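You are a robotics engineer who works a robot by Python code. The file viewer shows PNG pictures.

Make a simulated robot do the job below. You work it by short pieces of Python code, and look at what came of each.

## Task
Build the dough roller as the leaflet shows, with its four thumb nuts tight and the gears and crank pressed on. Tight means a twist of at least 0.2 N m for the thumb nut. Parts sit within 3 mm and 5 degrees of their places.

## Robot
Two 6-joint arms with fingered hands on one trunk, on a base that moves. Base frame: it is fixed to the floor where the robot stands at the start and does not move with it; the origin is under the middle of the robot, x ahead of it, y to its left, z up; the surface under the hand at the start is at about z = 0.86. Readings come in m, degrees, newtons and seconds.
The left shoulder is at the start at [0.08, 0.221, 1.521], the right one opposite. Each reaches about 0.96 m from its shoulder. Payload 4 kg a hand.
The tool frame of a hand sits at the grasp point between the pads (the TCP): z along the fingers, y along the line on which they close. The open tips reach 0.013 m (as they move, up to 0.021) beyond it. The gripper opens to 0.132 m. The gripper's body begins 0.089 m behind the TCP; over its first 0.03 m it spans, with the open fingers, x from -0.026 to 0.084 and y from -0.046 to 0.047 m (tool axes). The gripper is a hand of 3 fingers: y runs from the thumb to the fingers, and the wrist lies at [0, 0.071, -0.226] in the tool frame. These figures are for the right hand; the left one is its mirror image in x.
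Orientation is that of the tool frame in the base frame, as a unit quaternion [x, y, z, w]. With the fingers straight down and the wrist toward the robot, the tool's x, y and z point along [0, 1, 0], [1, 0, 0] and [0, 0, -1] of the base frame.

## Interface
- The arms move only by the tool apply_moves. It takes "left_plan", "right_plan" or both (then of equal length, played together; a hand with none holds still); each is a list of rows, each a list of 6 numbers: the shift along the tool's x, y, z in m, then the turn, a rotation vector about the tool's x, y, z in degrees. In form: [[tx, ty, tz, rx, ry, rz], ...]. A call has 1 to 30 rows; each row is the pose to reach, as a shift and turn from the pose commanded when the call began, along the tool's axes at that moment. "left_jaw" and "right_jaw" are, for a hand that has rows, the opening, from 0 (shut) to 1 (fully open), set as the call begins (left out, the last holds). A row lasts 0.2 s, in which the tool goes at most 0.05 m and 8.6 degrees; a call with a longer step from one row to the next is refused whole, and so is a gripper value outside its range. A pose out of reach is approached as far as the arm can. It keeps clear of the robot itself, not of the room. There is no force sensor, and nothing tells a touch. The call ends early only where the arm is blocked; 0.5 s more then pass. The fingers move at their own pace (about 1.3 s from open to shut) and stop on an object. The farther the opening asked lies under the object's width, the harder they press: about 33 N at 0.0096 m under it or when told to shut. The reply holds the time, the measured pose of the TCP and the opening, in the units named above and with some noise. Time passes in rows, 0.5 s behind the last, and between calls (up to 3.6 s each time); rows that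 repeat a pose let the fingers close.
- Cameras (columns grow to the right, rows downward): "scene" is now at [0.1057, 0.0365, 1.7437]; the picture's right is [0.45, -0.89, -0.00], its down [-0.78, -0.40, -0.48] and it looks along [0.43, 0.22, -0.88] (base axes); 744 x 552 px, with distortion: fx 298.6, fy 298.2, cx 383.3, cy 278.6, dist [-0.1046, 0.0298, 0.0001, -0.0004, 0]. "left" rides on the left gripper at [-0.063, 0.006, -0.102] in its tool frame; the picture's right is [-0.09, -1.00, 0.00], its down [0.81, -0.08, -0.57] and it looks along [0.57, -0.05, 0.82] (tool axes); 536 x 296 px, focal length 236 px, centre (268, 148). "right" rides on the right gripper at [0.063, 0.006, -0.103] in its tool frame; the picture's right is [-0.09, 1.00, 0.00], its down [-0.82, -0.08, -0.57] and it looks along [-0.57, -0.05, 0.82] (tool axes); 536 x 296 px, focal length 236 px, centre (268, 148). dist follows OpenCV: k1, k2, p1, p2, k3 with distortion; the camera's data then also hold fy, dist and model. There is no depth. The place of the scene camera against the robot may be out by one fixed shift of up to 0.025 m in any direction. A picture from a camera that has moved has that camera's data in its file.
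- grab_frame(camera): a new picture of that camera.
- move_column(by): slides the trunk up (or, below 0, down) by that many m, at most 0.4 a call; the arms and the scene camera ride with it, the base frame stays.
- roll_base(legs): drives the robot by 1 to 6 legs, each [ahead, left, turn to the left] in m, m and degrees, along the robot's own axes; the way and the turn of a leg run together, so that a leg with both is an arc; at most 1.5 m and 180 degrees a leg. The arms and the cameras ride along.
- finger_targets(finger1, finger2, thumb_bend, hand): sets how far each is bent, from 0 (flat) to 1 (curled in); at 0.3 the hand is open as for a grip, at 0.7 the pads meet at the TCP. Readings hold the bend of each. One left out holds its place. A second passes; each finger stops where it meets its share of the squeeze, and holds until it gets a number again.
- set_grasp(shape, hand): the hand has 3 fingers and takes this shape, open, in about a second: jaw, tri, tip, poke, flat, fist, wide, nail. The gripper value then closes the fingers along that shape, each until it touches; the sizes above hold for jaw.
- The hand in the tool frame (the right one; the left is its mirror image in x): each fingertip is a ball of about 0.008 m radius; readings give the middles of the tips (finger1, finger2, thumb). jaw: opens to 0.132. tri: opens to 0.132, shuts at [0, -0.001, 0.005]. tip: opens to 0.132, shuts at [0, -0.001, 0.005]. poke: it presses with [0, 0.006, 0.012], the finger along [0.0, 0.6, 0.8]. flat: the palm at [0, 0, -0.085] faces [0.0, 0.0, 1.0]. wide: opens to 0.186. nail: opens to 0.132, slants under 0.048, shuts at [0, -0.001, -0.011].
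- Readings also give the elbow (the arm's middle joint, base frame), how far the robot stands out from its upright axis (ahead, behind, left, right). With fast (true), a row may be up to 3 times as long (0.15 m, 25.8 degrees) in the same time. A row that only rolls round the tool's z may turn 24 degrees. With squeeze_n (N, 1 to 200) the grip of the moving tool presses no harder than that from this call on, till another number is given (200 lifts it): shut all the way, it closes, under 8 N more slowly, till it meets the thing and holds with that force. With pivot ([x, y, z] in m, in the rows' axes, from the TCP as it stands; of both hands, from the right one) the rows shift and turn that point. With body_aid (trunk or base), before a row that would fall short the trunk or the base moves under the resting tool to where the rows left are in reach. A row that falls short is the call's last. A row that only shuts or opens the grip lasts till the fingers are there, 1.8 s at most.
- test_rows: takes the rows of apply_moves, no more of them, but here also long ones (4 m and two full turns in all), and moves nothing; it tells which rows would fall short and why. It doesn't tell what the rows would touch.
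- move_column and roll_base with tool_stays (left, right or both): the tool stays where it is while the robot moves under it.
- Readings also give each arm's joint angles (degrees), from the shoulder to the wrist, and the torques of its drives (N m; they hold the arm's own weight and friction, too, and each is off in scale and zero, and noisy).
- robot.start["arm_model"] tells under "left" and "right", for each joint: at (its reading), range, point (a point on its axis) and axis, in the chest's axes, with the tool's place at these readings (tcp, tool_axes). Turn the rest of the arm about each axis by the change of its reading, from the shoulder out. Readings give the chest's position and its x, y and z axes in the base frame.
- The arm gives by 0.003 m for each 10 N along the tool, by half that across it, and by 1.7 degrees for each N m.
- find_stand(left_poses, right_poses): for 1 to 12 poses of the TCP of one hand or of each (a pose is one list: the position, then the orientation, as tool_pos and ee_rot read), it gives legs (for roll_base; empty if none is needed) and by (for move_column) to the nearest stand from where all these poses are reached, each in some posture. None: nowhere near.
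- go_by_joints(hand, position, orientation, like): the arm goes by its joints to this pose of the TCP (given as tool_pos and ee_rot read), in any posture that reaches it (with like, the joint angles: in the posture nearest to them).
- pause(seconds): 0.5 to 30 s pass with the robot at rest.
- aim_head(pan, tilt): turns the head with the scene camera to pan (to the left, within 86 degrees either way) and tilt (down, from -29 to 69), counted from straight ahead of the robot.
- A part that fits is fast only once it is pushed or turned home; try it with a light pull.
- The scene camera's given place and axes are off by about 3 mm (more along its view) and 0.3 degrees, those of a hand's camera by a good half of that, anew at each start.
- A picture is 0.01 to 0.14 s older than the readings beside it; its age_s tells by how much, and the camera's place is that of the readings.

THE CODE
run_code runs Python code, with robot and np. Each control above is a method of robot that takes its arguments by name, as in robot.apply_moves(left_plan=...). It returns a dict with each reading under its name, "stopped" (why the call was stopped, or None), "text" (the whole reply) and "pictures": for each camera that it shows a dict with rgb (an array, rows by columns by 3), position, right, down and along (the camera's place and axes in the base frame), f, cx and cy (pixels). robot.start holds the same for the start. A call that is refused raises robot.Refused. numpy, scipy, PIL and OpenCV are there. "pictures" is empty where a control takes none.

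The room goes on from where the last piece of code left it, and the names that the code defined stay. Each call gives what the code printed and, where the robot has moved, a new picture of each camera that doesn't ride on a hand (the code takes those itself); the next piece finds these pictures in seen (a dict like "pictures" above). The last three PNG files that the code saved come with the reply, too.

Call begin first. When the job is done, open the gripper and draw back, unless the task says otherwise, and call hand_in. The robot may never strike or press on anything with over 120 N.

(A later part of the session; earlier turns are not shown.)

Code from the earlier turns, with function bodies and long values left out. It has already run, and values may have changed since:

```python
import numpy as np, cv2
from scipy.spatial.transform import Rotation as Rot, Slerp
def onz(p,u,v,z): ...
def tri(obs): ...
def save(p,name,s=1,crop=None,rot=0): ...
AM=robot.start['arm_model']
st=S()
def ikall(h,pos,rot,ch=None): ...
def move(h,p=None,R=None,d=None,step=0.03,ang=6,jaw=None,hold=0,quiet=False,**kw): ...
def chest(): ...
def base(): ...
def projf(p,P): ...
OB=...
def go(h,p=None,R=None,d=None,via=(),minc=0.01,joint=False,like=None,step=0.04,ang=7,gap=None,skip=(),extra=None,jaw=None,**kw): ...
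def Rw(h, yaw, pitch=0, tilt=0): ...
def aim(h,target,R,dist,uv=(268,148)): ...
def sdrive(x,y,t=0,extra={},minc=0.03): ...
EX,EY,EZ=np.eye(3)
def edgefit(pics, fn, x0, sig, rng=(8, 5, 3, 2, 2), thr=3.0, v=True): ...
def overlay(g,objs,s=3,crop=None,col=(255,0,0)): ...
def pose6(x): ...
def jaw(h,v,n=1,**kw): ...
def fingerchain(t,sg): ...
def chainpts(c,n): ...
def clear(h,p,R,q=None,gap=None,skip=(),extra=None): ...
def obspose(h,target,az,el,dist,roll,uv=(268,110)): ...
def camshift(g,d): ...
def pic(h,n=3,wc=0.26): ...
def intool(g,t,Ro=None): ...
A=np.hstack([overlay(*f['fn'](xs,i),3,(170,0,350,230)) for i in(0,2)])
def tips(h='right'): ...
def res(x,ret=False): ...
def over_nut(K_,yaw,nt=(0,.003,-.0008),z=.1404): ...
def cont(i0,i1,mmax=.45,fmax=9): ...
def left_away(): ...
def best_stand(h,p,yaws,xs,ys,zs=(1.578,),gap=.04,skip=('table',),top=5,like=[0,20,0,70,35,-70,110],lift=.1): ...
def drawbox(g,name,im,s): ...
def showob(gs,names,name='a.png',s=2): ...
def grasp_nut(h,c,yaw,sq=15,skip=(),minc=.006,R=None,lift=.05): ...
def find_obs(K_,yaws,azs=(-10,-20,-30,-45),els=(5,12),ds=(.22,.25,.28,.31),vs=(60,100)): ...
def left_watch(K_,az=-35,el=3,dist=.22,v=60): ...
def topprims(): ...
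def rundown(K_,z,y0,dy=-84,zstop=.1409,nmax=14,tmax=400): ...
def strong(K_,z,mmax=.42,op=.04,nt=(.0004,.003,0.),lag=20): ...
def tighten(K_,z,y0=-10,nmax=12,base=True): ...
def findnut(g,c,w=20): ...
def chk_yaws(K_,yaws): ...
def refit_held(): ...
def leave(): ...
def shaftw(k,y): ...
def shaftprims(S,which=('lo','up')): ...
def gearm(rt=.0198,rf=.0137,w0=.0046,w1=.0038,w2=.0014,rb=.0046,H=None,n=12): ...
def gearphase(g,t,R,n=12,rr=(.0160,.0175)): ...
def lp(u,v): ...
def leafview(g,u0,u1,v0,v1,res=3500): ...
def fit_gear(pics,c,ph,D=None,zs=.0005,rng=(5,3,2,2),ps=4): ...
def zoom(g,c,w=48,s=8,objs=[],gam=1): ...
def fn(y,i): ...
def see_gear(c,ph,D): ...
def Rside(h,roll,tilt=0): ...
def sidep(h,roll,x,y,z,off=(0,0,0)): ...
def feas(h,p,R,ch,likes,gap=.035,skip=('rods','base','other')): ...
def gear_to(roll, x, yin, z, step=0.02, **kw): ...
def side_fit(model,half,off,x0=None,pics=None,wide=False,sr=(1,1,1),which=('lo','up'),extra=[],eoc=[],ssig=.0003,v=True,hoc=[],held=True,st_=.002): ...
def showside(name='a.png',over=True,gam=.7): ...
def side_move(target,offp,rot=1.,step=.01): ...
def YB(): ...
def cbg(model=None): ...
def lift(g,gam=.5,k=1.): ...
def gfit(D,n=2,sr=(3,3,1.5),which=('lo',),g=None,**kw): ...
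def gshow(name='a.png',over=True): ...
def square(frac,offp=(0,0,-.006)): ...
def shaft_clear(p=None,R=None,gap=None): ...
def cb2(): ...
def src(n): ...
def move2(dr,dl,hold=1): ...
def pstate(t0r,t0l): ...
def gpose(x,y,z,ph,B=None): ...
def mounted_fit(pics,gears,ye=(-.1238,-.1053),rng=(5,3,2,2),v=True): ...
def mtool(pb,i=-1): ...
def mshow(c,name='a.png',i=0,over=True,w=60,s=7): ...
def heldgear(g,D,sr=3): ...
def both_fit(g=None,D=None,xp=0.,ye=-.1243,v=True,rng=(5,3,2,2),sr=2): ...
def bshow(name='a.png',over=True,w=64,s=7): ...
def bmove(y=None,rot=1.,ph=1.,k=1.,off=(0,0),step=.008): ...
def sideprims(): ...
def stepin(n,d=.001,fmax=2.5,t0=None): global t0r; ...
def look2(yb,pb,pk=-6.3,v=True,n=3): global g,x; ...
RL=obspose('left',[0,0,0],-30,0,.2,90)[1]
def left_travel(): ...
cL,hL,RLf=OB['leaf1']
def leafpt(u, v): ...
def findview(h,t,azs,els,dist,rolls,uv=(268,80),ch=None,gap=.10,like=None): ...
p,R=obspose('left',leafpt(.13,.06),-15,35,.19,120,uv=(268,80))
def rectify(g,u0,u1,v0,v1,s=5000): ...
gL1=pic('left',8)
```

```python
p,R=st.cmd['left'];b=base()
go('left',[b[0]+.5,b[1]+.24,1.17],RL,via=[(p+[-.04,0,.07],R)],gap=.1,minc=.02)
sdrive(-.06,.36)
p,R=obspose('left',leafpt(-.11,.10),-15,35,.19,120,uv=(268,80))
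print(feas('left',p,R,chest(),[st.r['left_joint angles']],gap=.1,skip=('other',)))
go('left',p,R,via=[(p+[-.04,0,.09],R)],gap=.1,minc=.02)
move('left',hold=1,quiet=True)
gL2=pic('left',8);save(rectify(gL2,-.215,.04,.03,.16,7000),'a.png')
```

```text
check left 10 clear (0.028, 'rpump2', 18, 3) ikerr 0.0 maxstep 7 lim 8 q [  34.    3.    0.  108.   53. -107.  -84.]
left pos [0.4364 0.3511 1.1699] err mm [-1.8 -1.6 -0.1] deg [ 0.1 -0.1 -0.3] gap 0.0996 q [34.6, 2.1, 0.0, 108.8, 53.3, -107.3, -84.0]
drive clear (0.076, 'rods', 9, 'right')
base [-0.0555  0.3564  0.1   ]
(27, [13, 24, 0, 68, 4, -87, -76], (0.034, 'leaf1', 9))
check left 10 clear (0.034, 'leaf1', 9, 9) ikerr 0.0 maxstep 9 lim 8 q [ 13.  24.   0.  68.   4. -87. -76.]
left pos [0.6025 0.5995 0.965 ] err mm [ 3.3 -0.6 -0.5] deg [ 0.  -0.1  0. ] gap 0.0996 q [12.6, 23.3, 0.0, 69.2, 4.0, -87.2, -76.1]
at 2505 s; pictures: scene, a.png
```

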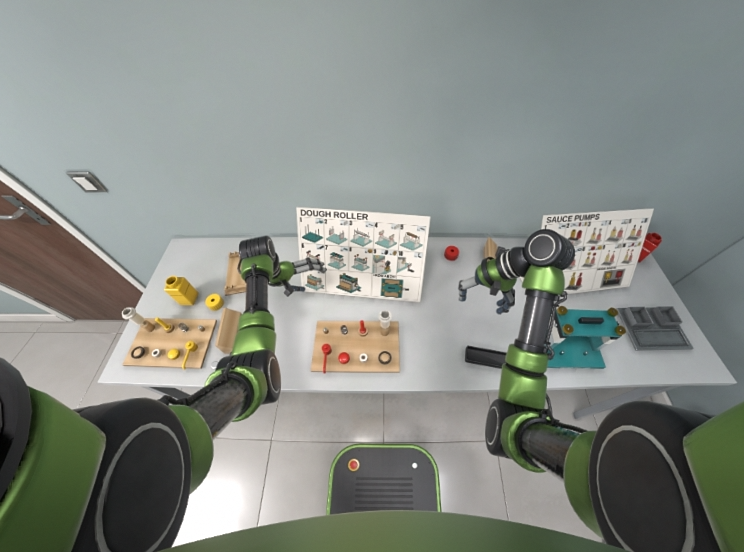

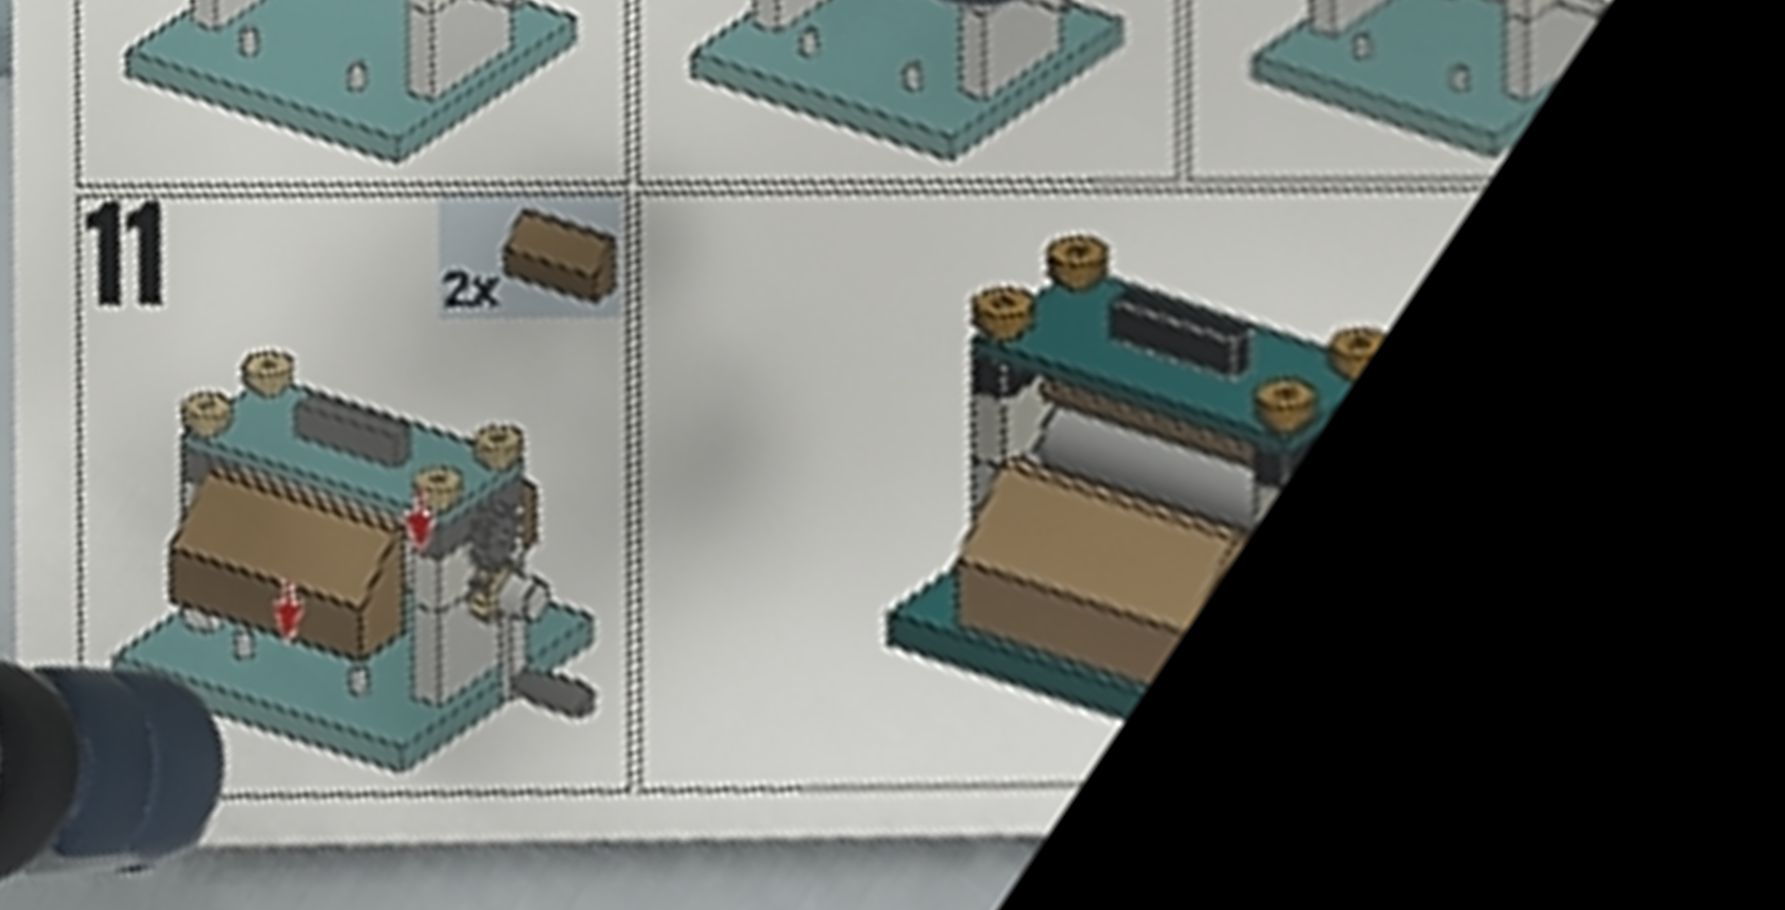

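```python
p,R=st.cmd['left'];b=base()
go('left',[b[0]+.5,b[1]+.24,1.17],RL,via=[(p+[-.04,0,.09],R)],gap=.1,minc=.02)
sdrive(-.19,1.04)
HB=np.array([.333,.8826,.8786]);HT=np.array([.3228,.8289,.9122])
for yaw in(-190,-170,-100,-60,-10,30,80):
    print(yaw,feas('right',(HB+HT)/2*[1,1,0]+[0,0,.878],Rw('right',yaw),chest(),[[13,-3,0,130,41,-105,106],[0,20,0,70,35,-70,110],[0,20,0,70,35,-70,-110]],gap=.035,skip=('table','other','crank','crank2')))
```

```text
check left 10 clear (0.061, 'leaf1', 9, 0) ikerr 0.0 maxstep 8 lim 8 q [  35.    3.    0.  108.   53. -107.  -84.]
left pos [0.4464 0.5955 1.169 ] err mm [ 1.8 -0.7 -1. ] deg [ 0.4  0.1 -0.1] gap 0.0996 q [34.4, 2.6, 0.0, 108.3, 52.9, -107.0, -83.6]
drive clear (0.092, 'rpump2', 18, 'right')
base [-0.1876  1.0406 -0.1   ]
-190 (14, [-13, 14, 0, 71, 143, 100, 111], (0.012, 'yboard', 13))
-170 (23, [-14, 10, 0, 76, 140, 90, 95], (0.009, 'yboard', 13))
-100 (14, [-7, -1, 0, 89, -15, -50, -157], (-0.009, 'ramp1', 22))
-60 (29, [0, 0, 0, 88, 23, -54, 142], (-0.004, 'ramp1', 22))
-10 (31, [5, 8, 0, 79, 40, -84, 92], (0.01, 'yboard', 22))
30 (9, [3, 16, 0, 68, 34, -106, 60], (0.004, 'ramp1', 4))
80 None
at 2512 s; pictures: scene
```

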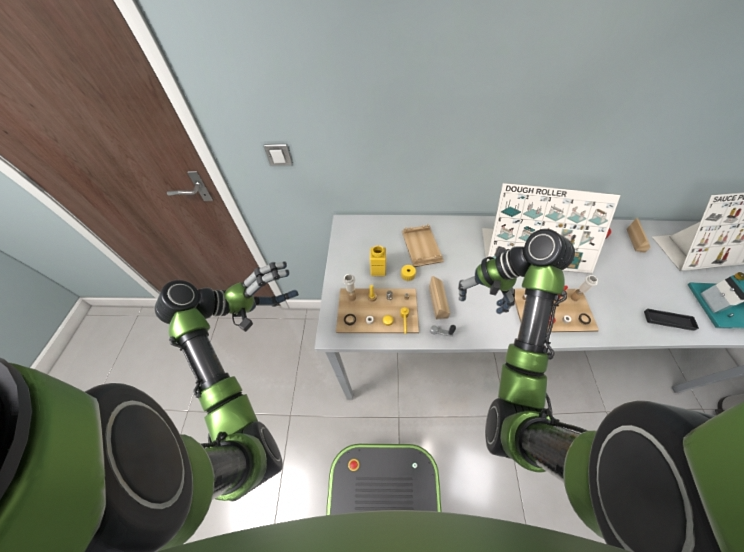

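```python
tc=(HB+HT)/2*[1,1,0]+[0,0,.88]
PC=[]
for yaw,pitch,dist,uv in((-15,0,.20,(268,75)),(-85,0,.20,(268,75)),(25,0,.20,(268,75))):
    p,R=aim('right',tc,Rw('right',yaw,pitch),dist,uv)
    print(yaw,p.round(3),feas('right',p,R,chest(),[st.r['right_joint angles']],gap=.08,skip=('other',)))
```

```text
-15 [0.326 0.856 0.967] (22, [4, 6, 0, 96, 39, -92, 106], (0.031, 'yboard', 18))
-85 [0.328 0.857 0.967] None
25 [0.326 0.855 0.967] None
at 2512 s; pictures: none, as the robot has not moved
```

```python
for yaw in (-15,-65,12):
    p,R=aim('right',tc,Rw('right',yaw,0),.195,(268,85))
    f=feas('right',p,R,chest(),[st.r['right_joint angles']],gap=.1,skip=('other',));print(yaw,p.round(3),f)
    if f and f[2][0]>.012 and f[0]>3:
        go('right',p,R,via=[(p+[0,0,.03],R)] if not PC else [],gap=.1,jaw=.75,minc=.012);move('right',hold=1,quiet=True);PC.append(pic('right',5))
save(np.hstack([zoom(g_,tc,64,5,[],.7) for g_ in PC]),'a.png');save(PC[0],'b.png',3)
```

```text
-15 [0.332 0.854 0.96 ] (23, [5, 7, 0, 94, 39, -92, 105], (0.02, 'yboard', 18))
check right 5 clear (0.02, 'yboard', 18, 4) ikerr 0.0 maxstep 5 lim 5 q [  5.   7.   0.  94.  39. -92. 105.]
right pos [0.332  0.855  0.9604] err mm [0.3 0.8 0.4] deg [ 0.2 -0.2 -0. ] gap 0.1 q [4.7, 6.2, 0.0, 94.5, 39.4, -91.5, 104.6]
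-65 [0.329 0.852 0.96 ] (18, [0, -1, 0, 102, 17, -65, 153], (0.011, 'ramp1', 18))
12 [0.332 0.856 0.96 ] (7, [4, 12, 0, 87, 40, -107, 83], (0.026, 'yboard', 18))
check right 4 clear (0.02, 'yboard', 18, 0) ikerr 0.0 maxstep 6 lim 8 q [   4.   12.    0.   87.   40. -107.   83.]
right pos [0.3318 0.8583 0.9604] err mm [-0.2  2.1  0.4] deg [-0.  -0.1 -0. ] gap 0.1 q [4.1, 11.3, 0.0, 88.2, 40.4, -107.4, 83.7]
at 2516 s; pictures: scene, a.png, b.png
```

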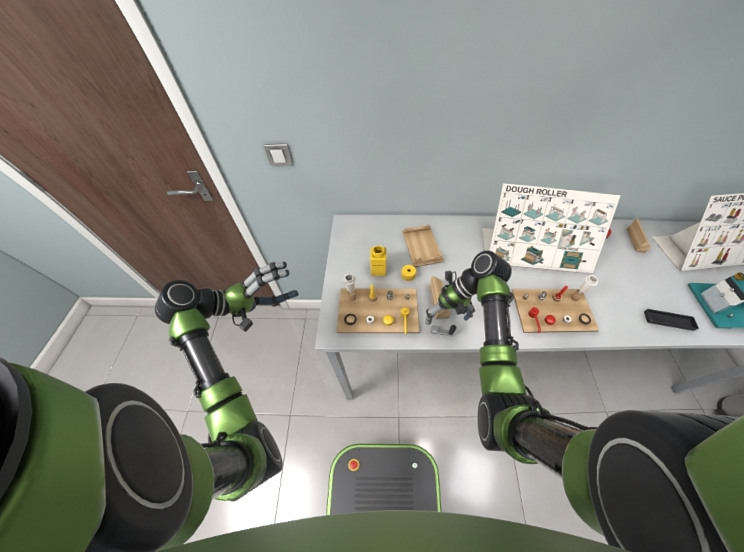

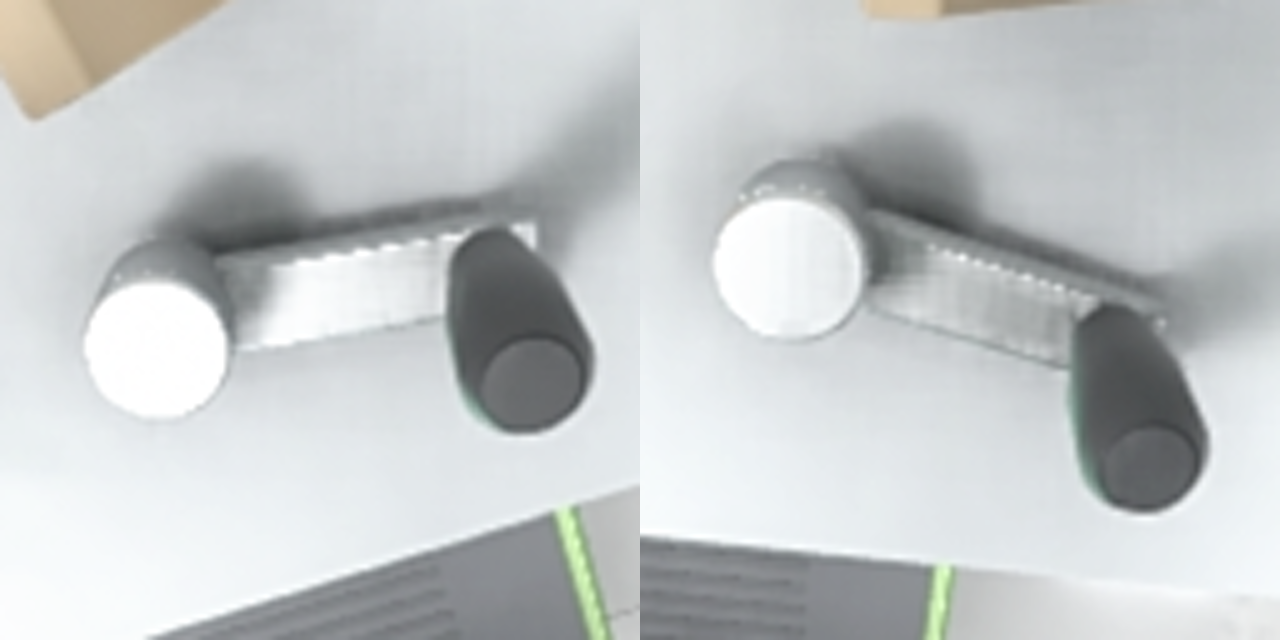

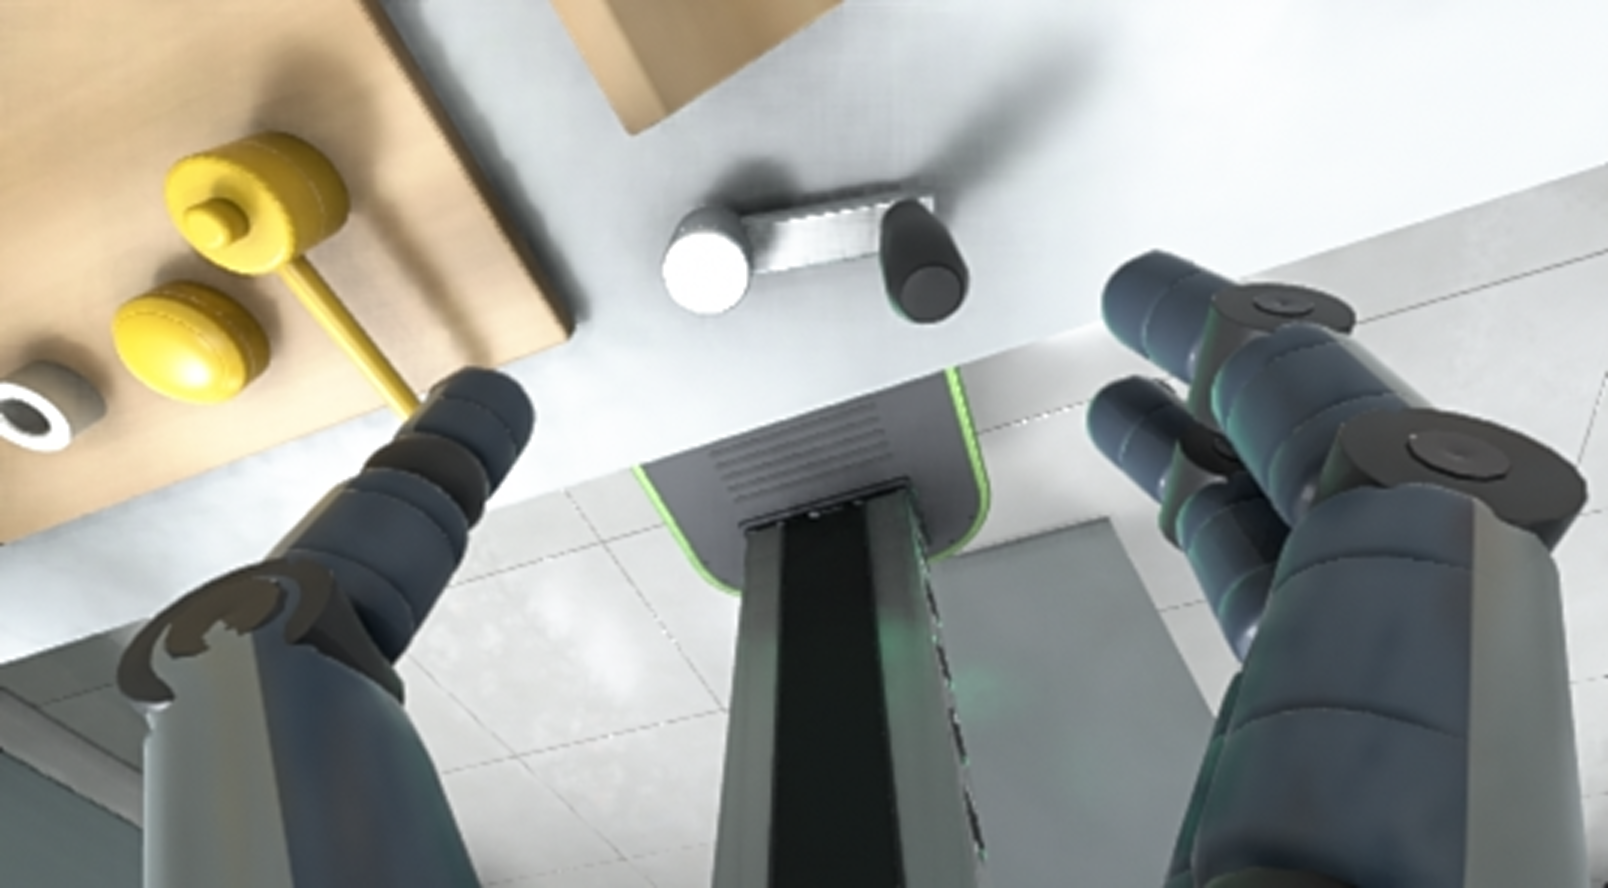

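```python
tr=np.array([.42,.855,.90])
for yaw,t_,dist,uv in((-10,tr,.21,(268,80)),(-55,tr,.21,(268,80)),(-72,tc,.205,(268,80))):
    p,R=aim('right',t_,Rw('right',yaw,0),dist,uv)
    f=feas('right',p,R,chest(),[st.r['right_joint angles']],gap=.1,skip=('other',));print(yaw,p.round(3),f)
    if f and f[2][0]>.012 and f[0]>3:
        go('right',p,R,gap=.1,minc=.012);move('right',hold=1,quiet=True);PC.append(pic('right',5))
save(np.vstack([g_['rgb'] for g_ in PC[2:]]),'a.png',2)
print(src('samples'));print(src('boxprims'));print(src('fitobj'));print(src('ikall'))
```

```text
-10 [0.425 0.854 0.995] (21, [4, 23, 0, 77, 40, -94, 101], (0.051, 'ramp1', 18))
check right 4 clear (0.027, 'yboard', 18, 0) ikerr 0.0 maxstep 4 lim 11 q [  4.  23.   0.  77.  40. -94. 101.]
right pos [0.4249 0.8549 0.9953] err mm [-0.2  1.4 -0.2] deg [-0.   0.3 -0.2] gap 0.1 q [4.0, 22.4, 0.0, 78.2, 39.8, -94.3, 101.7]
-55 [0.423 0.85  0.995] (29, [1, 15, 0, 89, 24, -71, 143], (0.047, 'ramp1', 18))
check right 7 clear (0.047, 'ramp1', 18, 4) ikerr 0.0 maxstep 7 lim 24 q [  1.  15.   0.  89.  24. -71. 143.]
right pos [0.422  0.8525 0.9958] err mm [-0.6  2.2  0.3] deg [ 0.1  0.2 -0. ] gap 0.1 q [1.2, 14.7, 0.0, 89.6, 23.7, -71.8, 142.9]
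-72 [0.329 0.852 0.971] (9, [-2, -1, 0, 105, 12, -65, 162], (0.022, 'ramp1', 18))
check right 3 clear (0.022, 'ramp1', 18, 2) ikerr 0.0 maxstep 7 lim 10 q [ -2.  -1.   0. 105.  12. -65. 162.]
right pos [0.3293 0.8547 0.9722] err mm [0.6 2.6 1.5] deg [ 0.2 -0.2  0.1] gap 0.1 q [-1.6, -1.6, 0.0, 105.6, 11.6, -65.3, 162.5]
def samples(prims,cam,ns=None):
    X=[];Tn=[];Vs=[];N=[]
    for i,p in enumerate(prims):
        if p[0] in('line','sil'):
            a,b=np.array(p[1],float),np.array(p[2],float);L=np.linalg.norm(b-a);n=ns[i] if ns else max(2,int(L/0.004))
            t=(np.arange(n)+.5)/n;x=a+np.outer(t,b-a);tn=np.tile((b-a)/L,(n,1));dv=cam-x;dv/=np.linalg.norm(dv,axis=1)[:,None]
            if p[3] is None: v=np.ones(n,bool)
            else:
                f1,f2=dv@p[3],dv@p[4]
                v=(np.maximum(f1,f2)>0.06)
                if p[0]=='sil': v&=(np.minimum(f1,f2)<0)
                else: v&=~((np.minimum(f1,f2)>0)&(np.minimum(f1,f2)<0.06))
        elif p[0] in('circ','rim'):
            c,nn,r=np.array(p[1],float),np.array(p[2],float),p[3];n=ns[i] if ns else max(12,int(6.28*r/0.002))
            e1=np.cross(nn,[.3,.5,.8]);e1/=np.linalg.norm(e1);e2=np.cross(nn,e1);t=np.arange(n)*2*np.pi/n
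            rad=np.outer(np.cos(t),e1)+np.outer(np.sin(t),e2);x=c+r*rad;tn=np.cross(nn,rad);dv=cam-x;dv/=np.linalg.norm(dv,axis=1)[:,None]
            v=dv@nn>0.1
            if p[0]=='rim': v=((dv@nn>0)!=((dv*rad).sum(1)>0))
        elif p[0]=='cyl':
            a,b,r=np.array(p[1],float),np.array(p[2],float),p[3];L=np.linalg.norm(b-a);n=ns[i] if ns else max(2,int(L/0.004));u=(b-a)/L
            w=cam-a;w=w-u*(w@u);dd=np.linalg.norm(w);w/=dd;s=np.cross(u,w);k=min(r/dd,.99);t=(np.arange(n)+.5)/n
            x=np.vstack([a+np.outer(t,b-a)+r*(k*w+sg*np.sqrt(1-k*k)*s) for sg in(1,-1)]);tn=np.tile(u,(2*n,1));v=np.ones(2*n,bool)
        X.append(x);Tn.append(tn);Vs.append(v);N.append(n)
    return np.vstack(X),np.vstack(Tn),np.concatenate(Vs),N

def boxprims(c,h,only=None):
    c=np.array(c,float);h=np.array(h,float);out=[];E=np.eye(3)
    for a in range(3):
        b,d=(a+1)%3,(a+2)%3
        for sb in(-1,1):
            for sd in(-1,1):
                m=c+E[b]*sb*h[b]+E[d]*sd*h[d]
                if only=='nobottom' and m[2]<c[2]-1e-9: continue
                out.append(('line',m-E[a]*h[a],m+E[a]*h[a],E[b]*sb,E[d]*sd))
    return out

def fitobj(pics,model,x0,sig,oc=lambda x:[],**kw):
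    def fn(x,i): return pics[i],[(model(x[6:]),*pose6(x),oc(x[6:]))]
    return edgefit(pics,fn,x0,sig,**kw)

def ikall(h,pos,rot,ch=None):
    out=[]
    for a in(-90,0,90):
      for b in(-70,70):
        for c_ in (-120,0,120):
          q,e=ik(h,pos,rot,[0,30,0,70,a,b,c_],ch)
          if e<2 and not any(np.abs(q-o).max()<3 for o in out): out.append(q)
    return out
at 2522 s; pictures: scene, a.png
```

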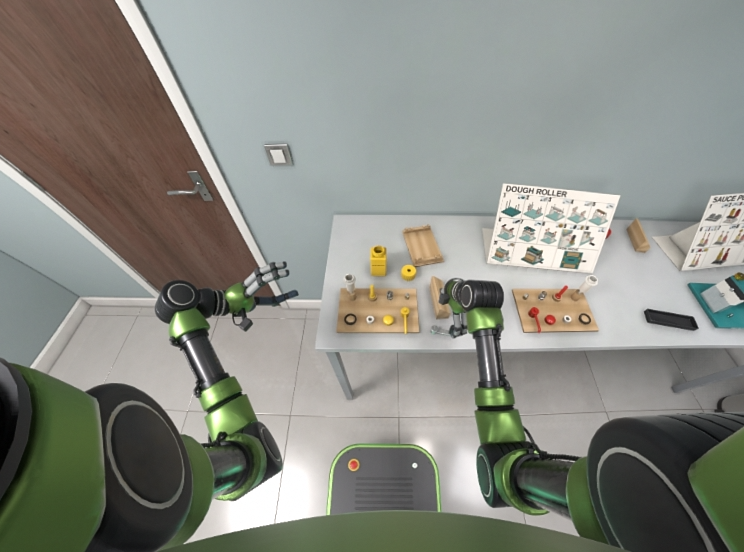

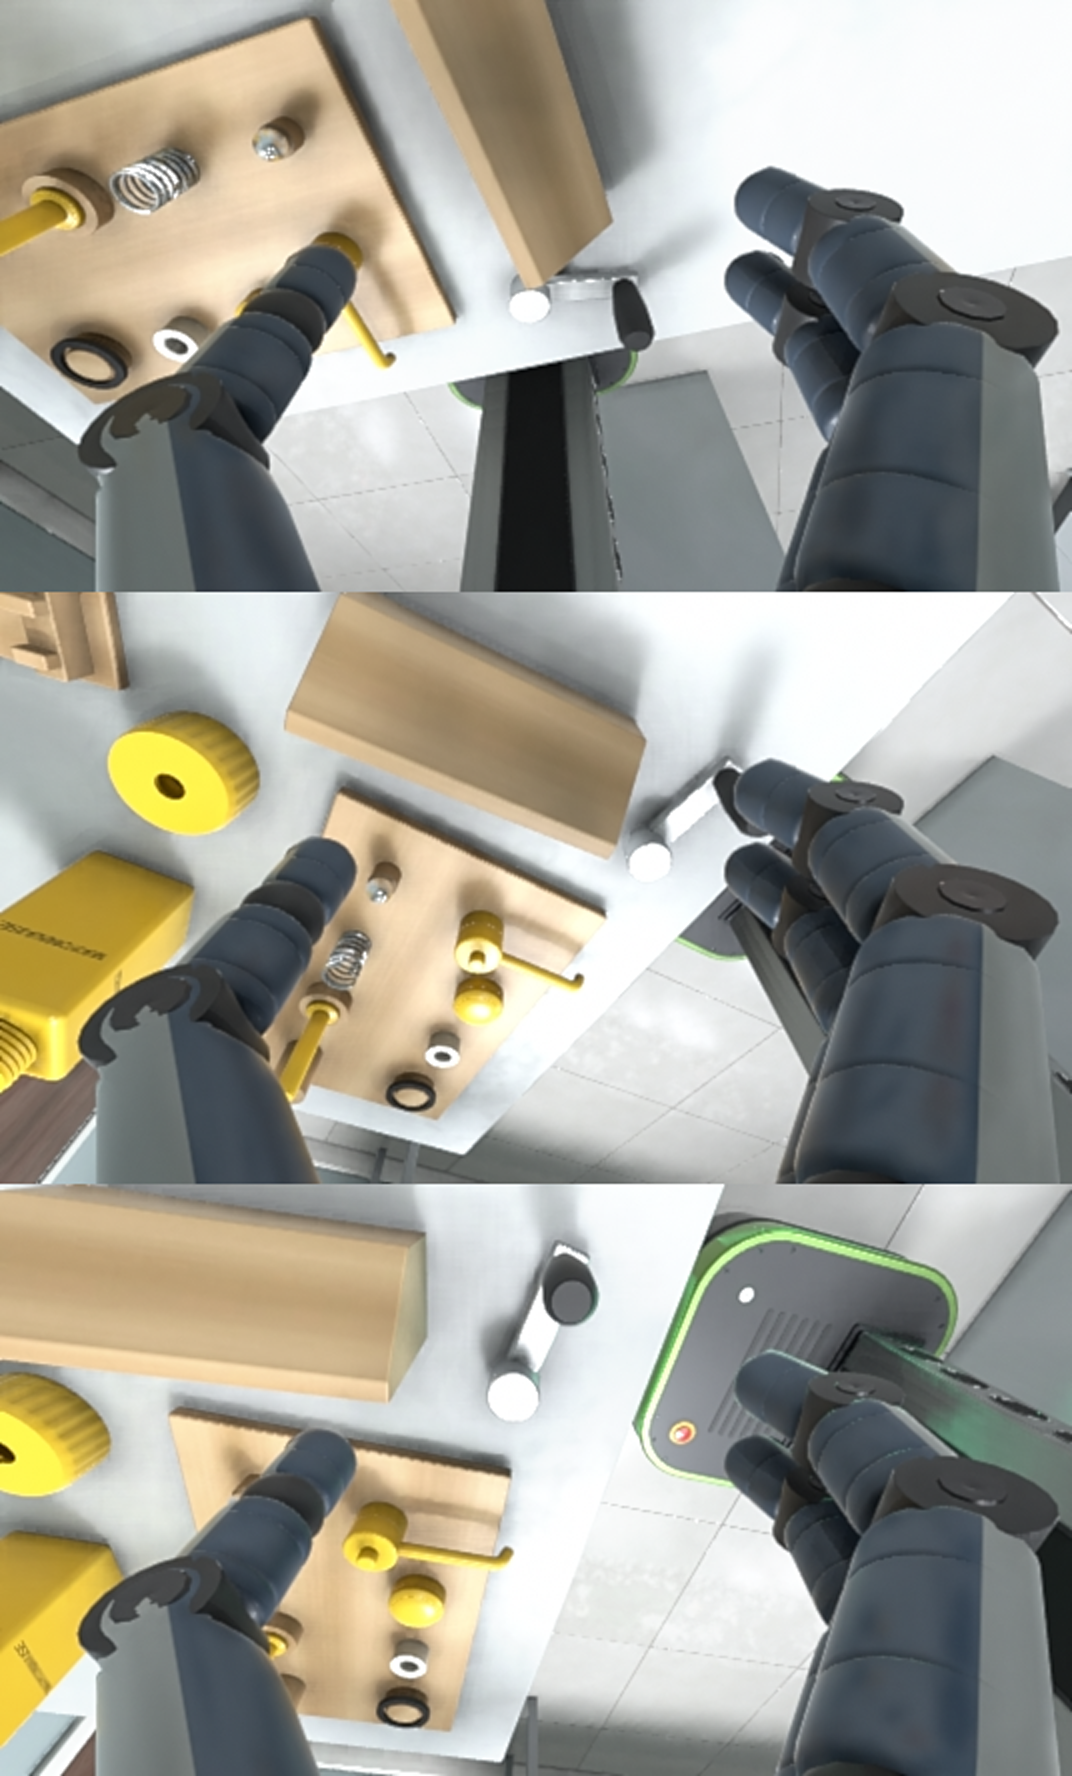

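```python
print(src('tri'),src('onz'))
A=tri([(PC[2],(267.5,144)),(PC[3],(306,132.5)),(PC[4],(195,108))]);Bq=tri([(PC[2],(306,110.5)),(PC[3],(322.5,75)),(PC[4],(204,31.5))])
print(A,Bq,onz(PC[4],(213,24.5),.86),onz(PC[4],(213.5,76.5),.86))
```

```text
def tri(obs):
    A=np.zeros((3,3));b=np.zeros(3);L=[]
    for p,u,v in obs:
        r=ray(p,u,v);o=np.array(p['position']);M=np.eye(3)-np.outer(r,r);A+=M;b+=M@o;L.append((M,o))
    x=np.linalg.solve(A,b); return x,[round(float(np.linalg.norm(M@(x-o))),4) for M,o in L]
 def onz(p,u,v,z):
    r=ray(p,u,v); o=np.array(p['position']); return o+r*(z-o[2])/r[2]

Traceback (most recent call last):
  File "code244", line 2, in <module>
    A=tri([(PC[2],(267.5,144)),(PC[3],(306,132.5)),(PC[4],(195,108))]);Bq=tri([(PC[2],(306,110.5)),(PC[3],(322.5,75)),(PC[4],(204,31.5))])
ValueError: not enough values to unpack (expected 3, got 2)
at 2522 s; pictures: none, as the robot has not moved
```

```python
A=tri([(PC[2],267.5,144),(PC[3],306,132.5),(PC[4],195,108)]);Bq=tri([(PC[2],306,110.5),(PC[3],322.5,75),(PC[4],204,31.5)])
print(A,Bq,onz(PC[4],213,24.5,.86),onz(PC[4],213.5,76.5,.86),onz(PC[3],142.5,67.5,A[0][2]),onz(PC[4],196,99.5,A[0][2]))
open('h46.py','w').write('''
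def rampm(D,only_top=False):
    L,W,H,h,f=D[:5]
    S=np.array([[0,0],[W,0],[W,h],[f,H],[0,H]]);N=[]
    for a,b in zip(S,np.roll(S,-1,0)):
        d=b-a;n=np.array([0,d[1],-d[0]]);N.append(n/np.linalg.norm(n))
    P=[];EX_=np.array([1.,0,0])
    for i in range(5):
        P.append(('line',[-L/2,*S[i]],[L/2,*S[i]],N[i-1],N[i]))
        for s in(-1,1):P.append(('line',[s*L/2,*S[i]],[s*L/2,*S[(i+1)%5]],N[i],s*EX_))
    return P
def crankm(D):
    r,H,L,w,t,e,rt,Ht,rm,zm=D[:10];EX_=np.array([1.,0,0])
    P=[('circ',[0,0,H],EZ,r),('cyl',[0,0,.002],[0,0,H-.001],r),('circ',[L,0,Ht],EZ,rt),('cyl',[L,0,zm-.003],[L,0,zm+.003],rm)]
    for s in(-1,1):
        P+=[('line',[.012,s*w/2,t],[L-.009,s*w/2,t],EZ,s*EY)]
    P+=[('line',[e,-w/2,t],[e,w/2,t],EZ,EX_)]
    return P
def crankoc(D):
    r,H,L,w,t,e,rt,Ht,rm,zm=D[:10];I=Rot.identity()
    return [(np.array([L,0,(t+Ht)/2]),np.array([rm*.7,rm*.7,(Ht-t)/2-.001]),I),(np.array([0,0,H/2]),np.array([r*.7,r*.7,H/2-.001]),I)]
''');exec(open('h46.py').read())
a=A[0];e_=onz(PC[3],142.5,67.5,a[2]);d=e_-a
x0=np.r_[(a+e_)[:2]/2,.86,0,0,np.degrees(np.arctan2(-d[1],-d[0])),np.linalg.norm(d),.045,a[2]-.86,Bq[0][2]-.86,.007]
print(x0)
def fn(x,i): return camshift(PC[i],x[27+6*i:33+6*i]),[(rampm(x[6:11]),*pose6(x[:6]),[]),(crankm(x[17:27]),*pose6(x[11:17]),crankoc(x[17:27]))]
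xc=np.r_[HB[:2],.86,0,0,-100.8,.0112,.0186,.055,.015,.007,.062,.0065,.052,.0088,.036]
xx=edgefit(PC,fn,np.r_[x0,xc,np.zeros(30)],np.r_[.003,.003,.0005,0,0,2,.003,.003,.003,.003,.002, .003,.003,0,0,0,3,.001,.001,.002,.002,.001,.002,.001,.002,.001,0,np.tile([.0006]*3+[.1]*3,5)],rng=(6,4,3,2,2))
print(xx[:11].round(4),xx[11:27].round(4),sep='\n');print((st.fit['sd'][:27]*1e3).round(1))
save(np.vstack([overlay(*fn(xx,i),3,(100,0,400,170)) for i in (3,4)]),'a.png');save(np.hstack([zoom(fn(xx,i)[0],tc,50,6,fn(xx,i)[1],.7) for i in (0,1,4)]),'b.png')
```

```text
(array([0.3753, 0.8693, 0.9288]), [0.0014, 0.0002, 0.0012]) (array([0.38  , 0.8297, 0.8932]), [0.0006, 0.0004, 0.0002]) [0.38   0.8299 0.86  ] [0.3756 0.8723 0.86  ] [0.5056 0.883  0.9288] [0.3746 0.8643 0.9288]
[   0.4404    0.8762    0.86      0.        0.     -173.9931    0.131     0.045     0.0688    0.0332    0.007 ]
fit n 812 median px 0.17 inl 0.84
[   0.441     0.8786    0.8597    0.        0.     -174.3332    0.1308    0.0463    0.0681    0.0311    0.0078]
[   0.3327    0.8835    0.86      0.        0.     -100.357     0.0113    0.0191    0.0552    0.014     0.0069    0.0632    0.0066    0.0553    0.0091    0.036 ]
[  0.3   0.3   0.5   0.    0.   81.1   0.5   0.2   0.6   0.7   0.1   0.4   0.4   0.    0.    0.  199.    0.1   0.5   0.2   0.2   0.6   0.3   0.1   0.5   0.1   0. ]
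at 2522 s; pictures: a.png, b.png
```

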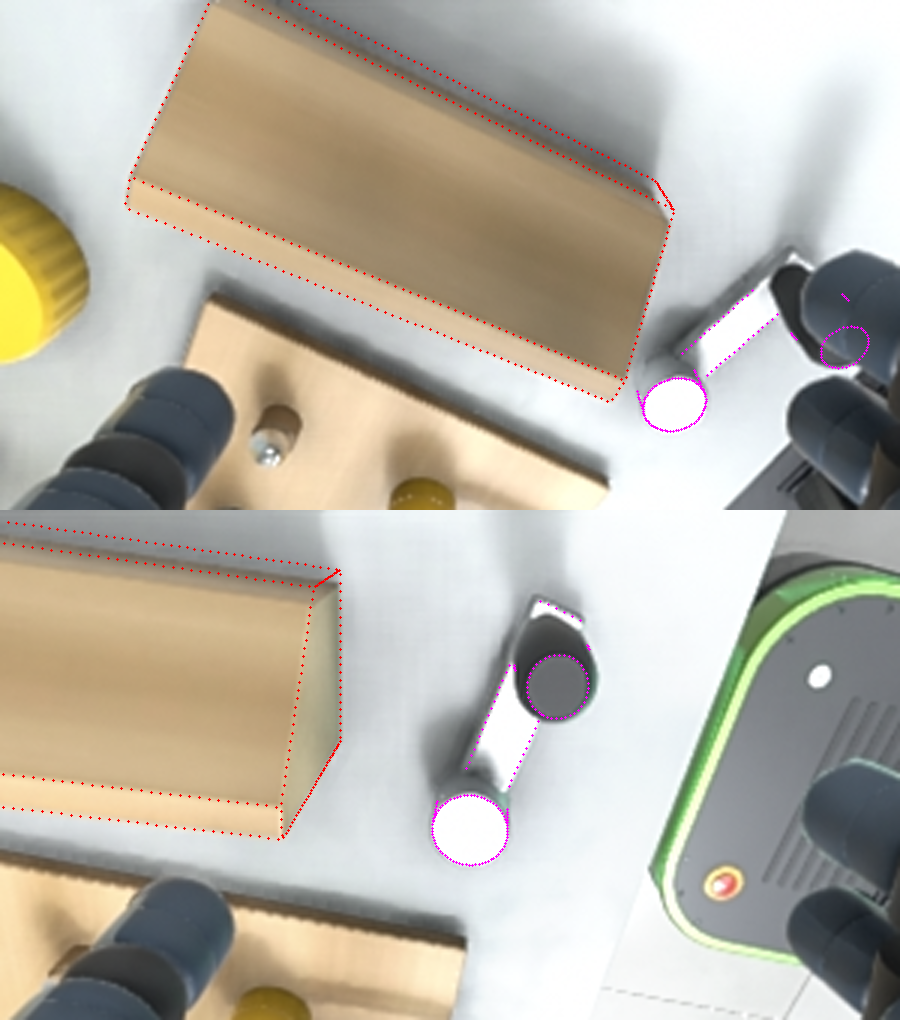

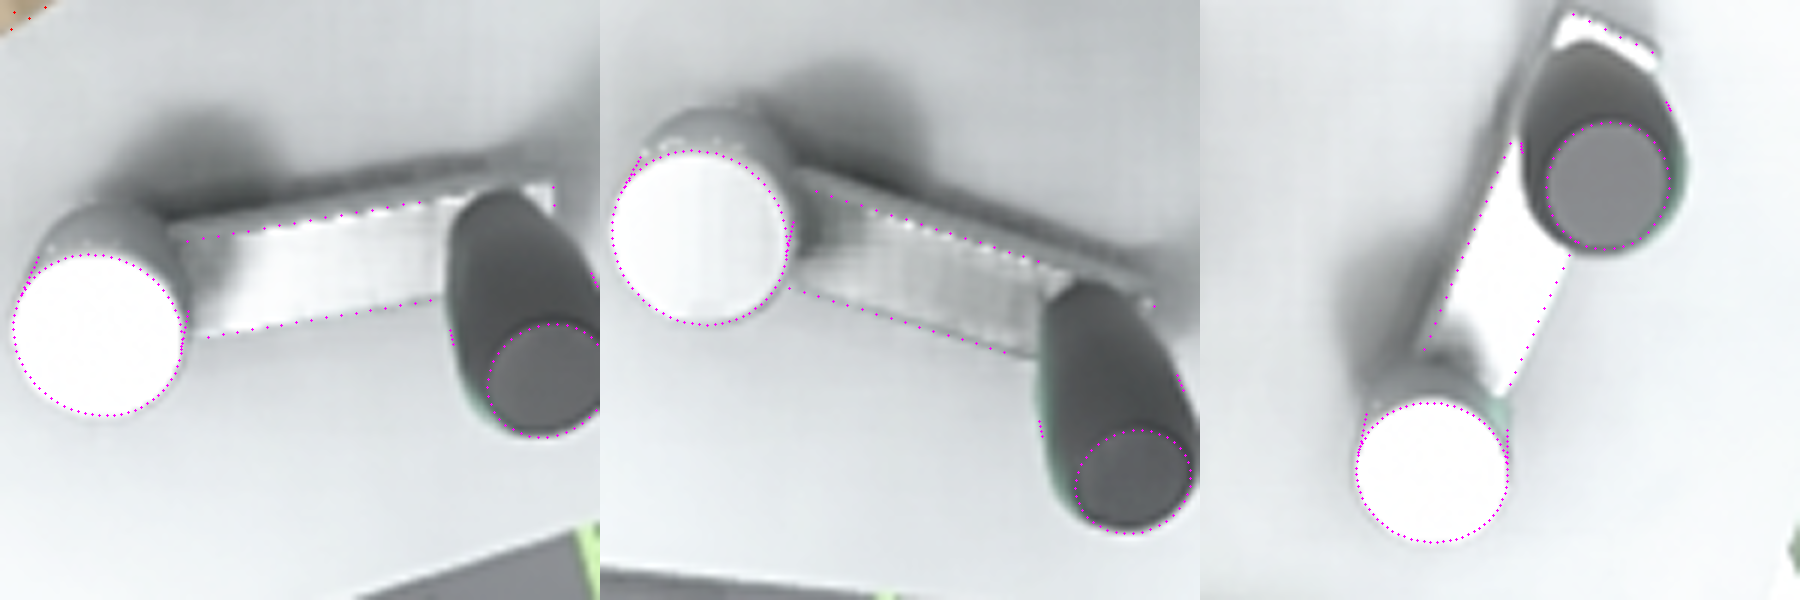

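```python
R1P=xx[:6].copy();RD=xx[6:11].copy();CP=xx[11:17].copy();CD=xx[17:27].copy();CD[0]=.0111
def ramp_dist(X,P,D):
    R,t=pose6(P);Y=R.inv().apply(X-t);L,W,H,h,f=D[:5]
    n=np.array([H-h,W-f]);n/=np.linalg.norm(n)
    d2=np.max([-Y[:,1],Y[:,1]-W,Y[:,2]-H,(Y[:,1]-f)*n[0]+(Y[:,2]-H)*n[1]],0)
    return np.hypot(np.maximum(d2,0),np.maximum(np.abs(Y[:,0])-L/2,0))
def fingerpts(gap):
    y=gap/2+.008
    return np.vstack([chainpts(fingerchain([.012,y,.005],1),5),chainpts(fingerchain([-.012,y,.005],1),5),chainpts(fingerchain([0,-y-.001,.004],-1),5)])
HT0=np.array([0,.0015,-.003])
for yaw in(-110,-120,-126,-132,-138):
    R=Rw('right',yaw);p=np.r_[CP[:2],.86+CD[1]]-R.apply(HT0);o=[]
    for gap in(.018,.028):
        F=fingerpts(gap);o.append(round(1e3*(ramp_dist(p+R.apply(F[:,:3]),R1P,RD)-F[:,3]).min(),1))
    print(yaw,o,[q.round(0).astype(int).tolist() for q in ikall('right',p,R)],clear('right',p,R,gap=.028,skip=('table','crank','crank2','ramp1')))
print(np.array(AM['right']['range']))
```

```text
-110 [np.float64(-13.0), np.float64(-13.0)] [[-13, 2, 0, 86, -25, -55, -139], [-13, 2, 0, 86, 155, 55, 41]] (0.024, 'yboard', 9)
-120 [np.float64(-9.7), np.float64(-10.4)] [[-14, 3, 0, 84, -31, -60, -127], [-14, 3, 0, 84, 149, 60, 53]] (0.02, 'yboard', 9)
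-126 [np.float64(-6.3), np.float64(-6.6)] [[-15, 4, 0, 83, -34, -64, -120], [-15, 4, 0, 83, 146, 64, 60]] (0.017, 'yboard', 9)
-132 [np.float64(-2.1), np.float64(-2.3)] [[-15, 5, 0, 82, -36, -67, -114], [-15, 5, 0, 82, 144, 67, 66]] (0.015, 'yboard', 10)
-138 [np.float64(2.3), np.float64(2.2)] [[-16, 6, 0, 81, -38, -71, -109], [-16, 6, 0, 81, 142, 71, 71]] (0.012, 'yboard', 10)
[[-107.  107.]
 [ -66.  124.]
 [   0.    0.]
 [   2.  147.]
 [-164.  164.]
 [-115.  115.]
 [-172.  172.]]
at 2522 s; pictures: none, as the robot has not moved
```

```python
open('h47.py','w').write('''
def see_crank(P,pics=None,sig=(.003,.003,.0004,0,0,4),rng=(7,5,3,2,2)):
    pics=pics or [pic('right',3)];pr=crankm(CD);oc=crankoc(CD)
    x=edgefit(pics,lambda x,i:(pics[i],[(pr,*pose6(x),oc)]),P,sig,rng=rng,v=False);g=pics[-1];st.g=g
    R,t=pose6(x);c=intool(g,t+R.apply([0,0,CD[1]]));hd=intool(g,t+R.apply([CD[2],0,CD[9]]));u=g['tool'][1].inv().apply(R.apply([1,0,0]))
    print('crank',x.round(4),'hub top in tool',(c*1e3).round(1),'belly',(hd*1e3).round(1),'alpha %.1f'%np.degrees(np.arctan2(u[1],u[0])),'inl %.2f n %d'%(np.mean(np.abs(st.fit['r'])<.7),len(st.fit['r'])))
    return x,c,hd
def cshow(name='a.png',w=80,s=5,over=True):
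    g,objs=st.fit['fn'](st.fit['x'],len(st.fit['pics'])-1);save(zoom(g,objs[0][2]+objs[0][1].apply([.025,0,.02]),w,s,objs if over else [],.8),name)
''');exec(open('h47.py').read())
Rc_,tc_=pose6(CP);hb=tc_+Rc_.apply([CD[2],0,.037]);R=Rw('right',-15)
p=hb-R.apply([0,.002,.005])
go('right',p+[0,0,.035],R,jaw=.22,gap=.05,skip=('crank','crank2'))
move('right',hold=2,quiet=True)
CP,c,hd=see_crank(CP);cshow()
```

```text
check right 9 clear (0.023, 'ramp1', 18, 2) ikerr 0.0 maxstep 9 lim 18 q [  8.   6.   0.  91.  40. -91. 100.]
right pos [0.3235 0.8324 0.9379] err mm [0.2 1.3 0.9] deg [-0.2 -0.3  0.2] gap 0.0292 q [7.8, 5.1, 0.0, 92.3, 39.5, -91.0, 99.9]
crank [   0.3332    0.8835    0.8599    0.        0.     -100.2402] hub top in tool [ -3.9 -52.3  58.2] belly [ 0.6  2.8 41.5] alpha 85.4 inl 0.84 n 85
at 2525 s; pictures: scene, a.png
```

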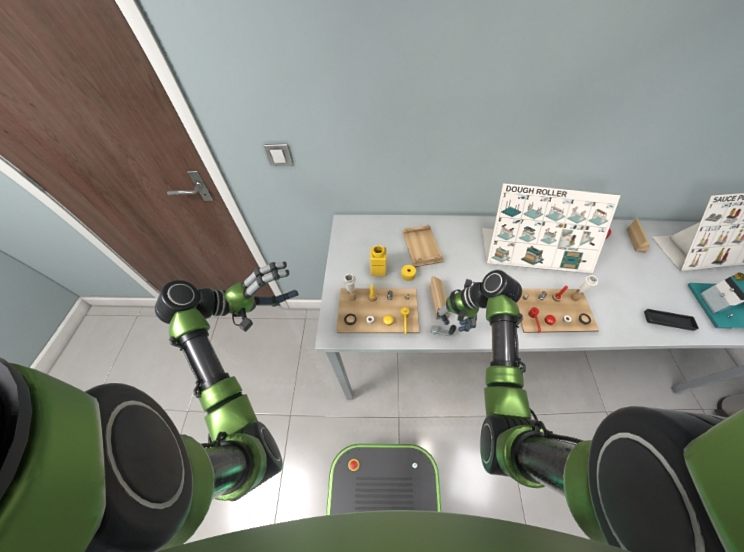

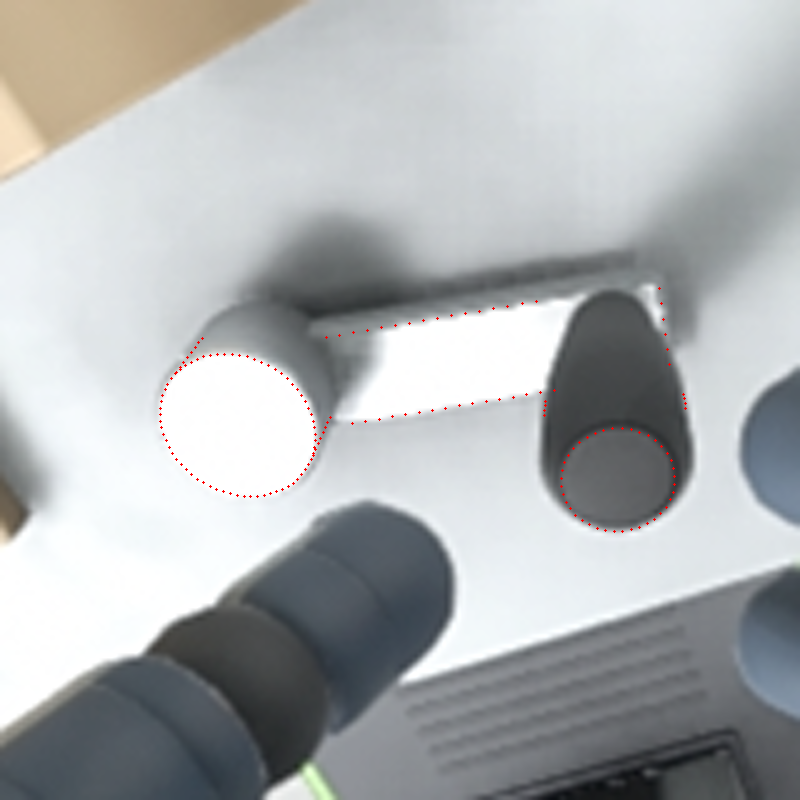

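```python
R=st.cmd['right'][1]
move('right',d=R.apply(hd-[0,.0025,.002]),step=.012,hold=1)
jaw('right',.075,n=3,squeeze_n=4);print(tips())
move('right',d=[-.001,-.03,0.0003],step=.008,hold=1)
CPn=CP+[-.001,-.03,0,0,0,0]
CPn,c,hd=see_crank(CPn,sig=(.003,.003,.001,2,2,4));cshow()
```

```text
right pos [0.3245 0.8329 0.898 ] err mm [0.6 2.1 0.5] deg [-0.2 -0.2  0.1] gap 0.0293 q [7.8, 5.6, 0.0, 85.1, 39.7, -85.7, 95.8]
[[12.4, 12.5, 6.0], [-12.2, 13.1, 5.5], [-0.4, -14.9, 4.1]]
right pos [0.3219 0.8014 0.8985] err mm [-1.   0.7  0.7] deg [-0.2 -0.2  0.1] gap 0.011 q [12.0, 6.1, 0.0, 84.5, 39.9, -88.4, 92.5]
crank [  0.3295   0.8529   0.8597  -1.2106  -0.0606 -98.1274] hub top in tool [ -6.4 -52.2  18.9] belly [0.2 2.3 1.3] alpha 83.3 inl 0.85 n 47
at 2529 s; pictures: scene, a.png
```

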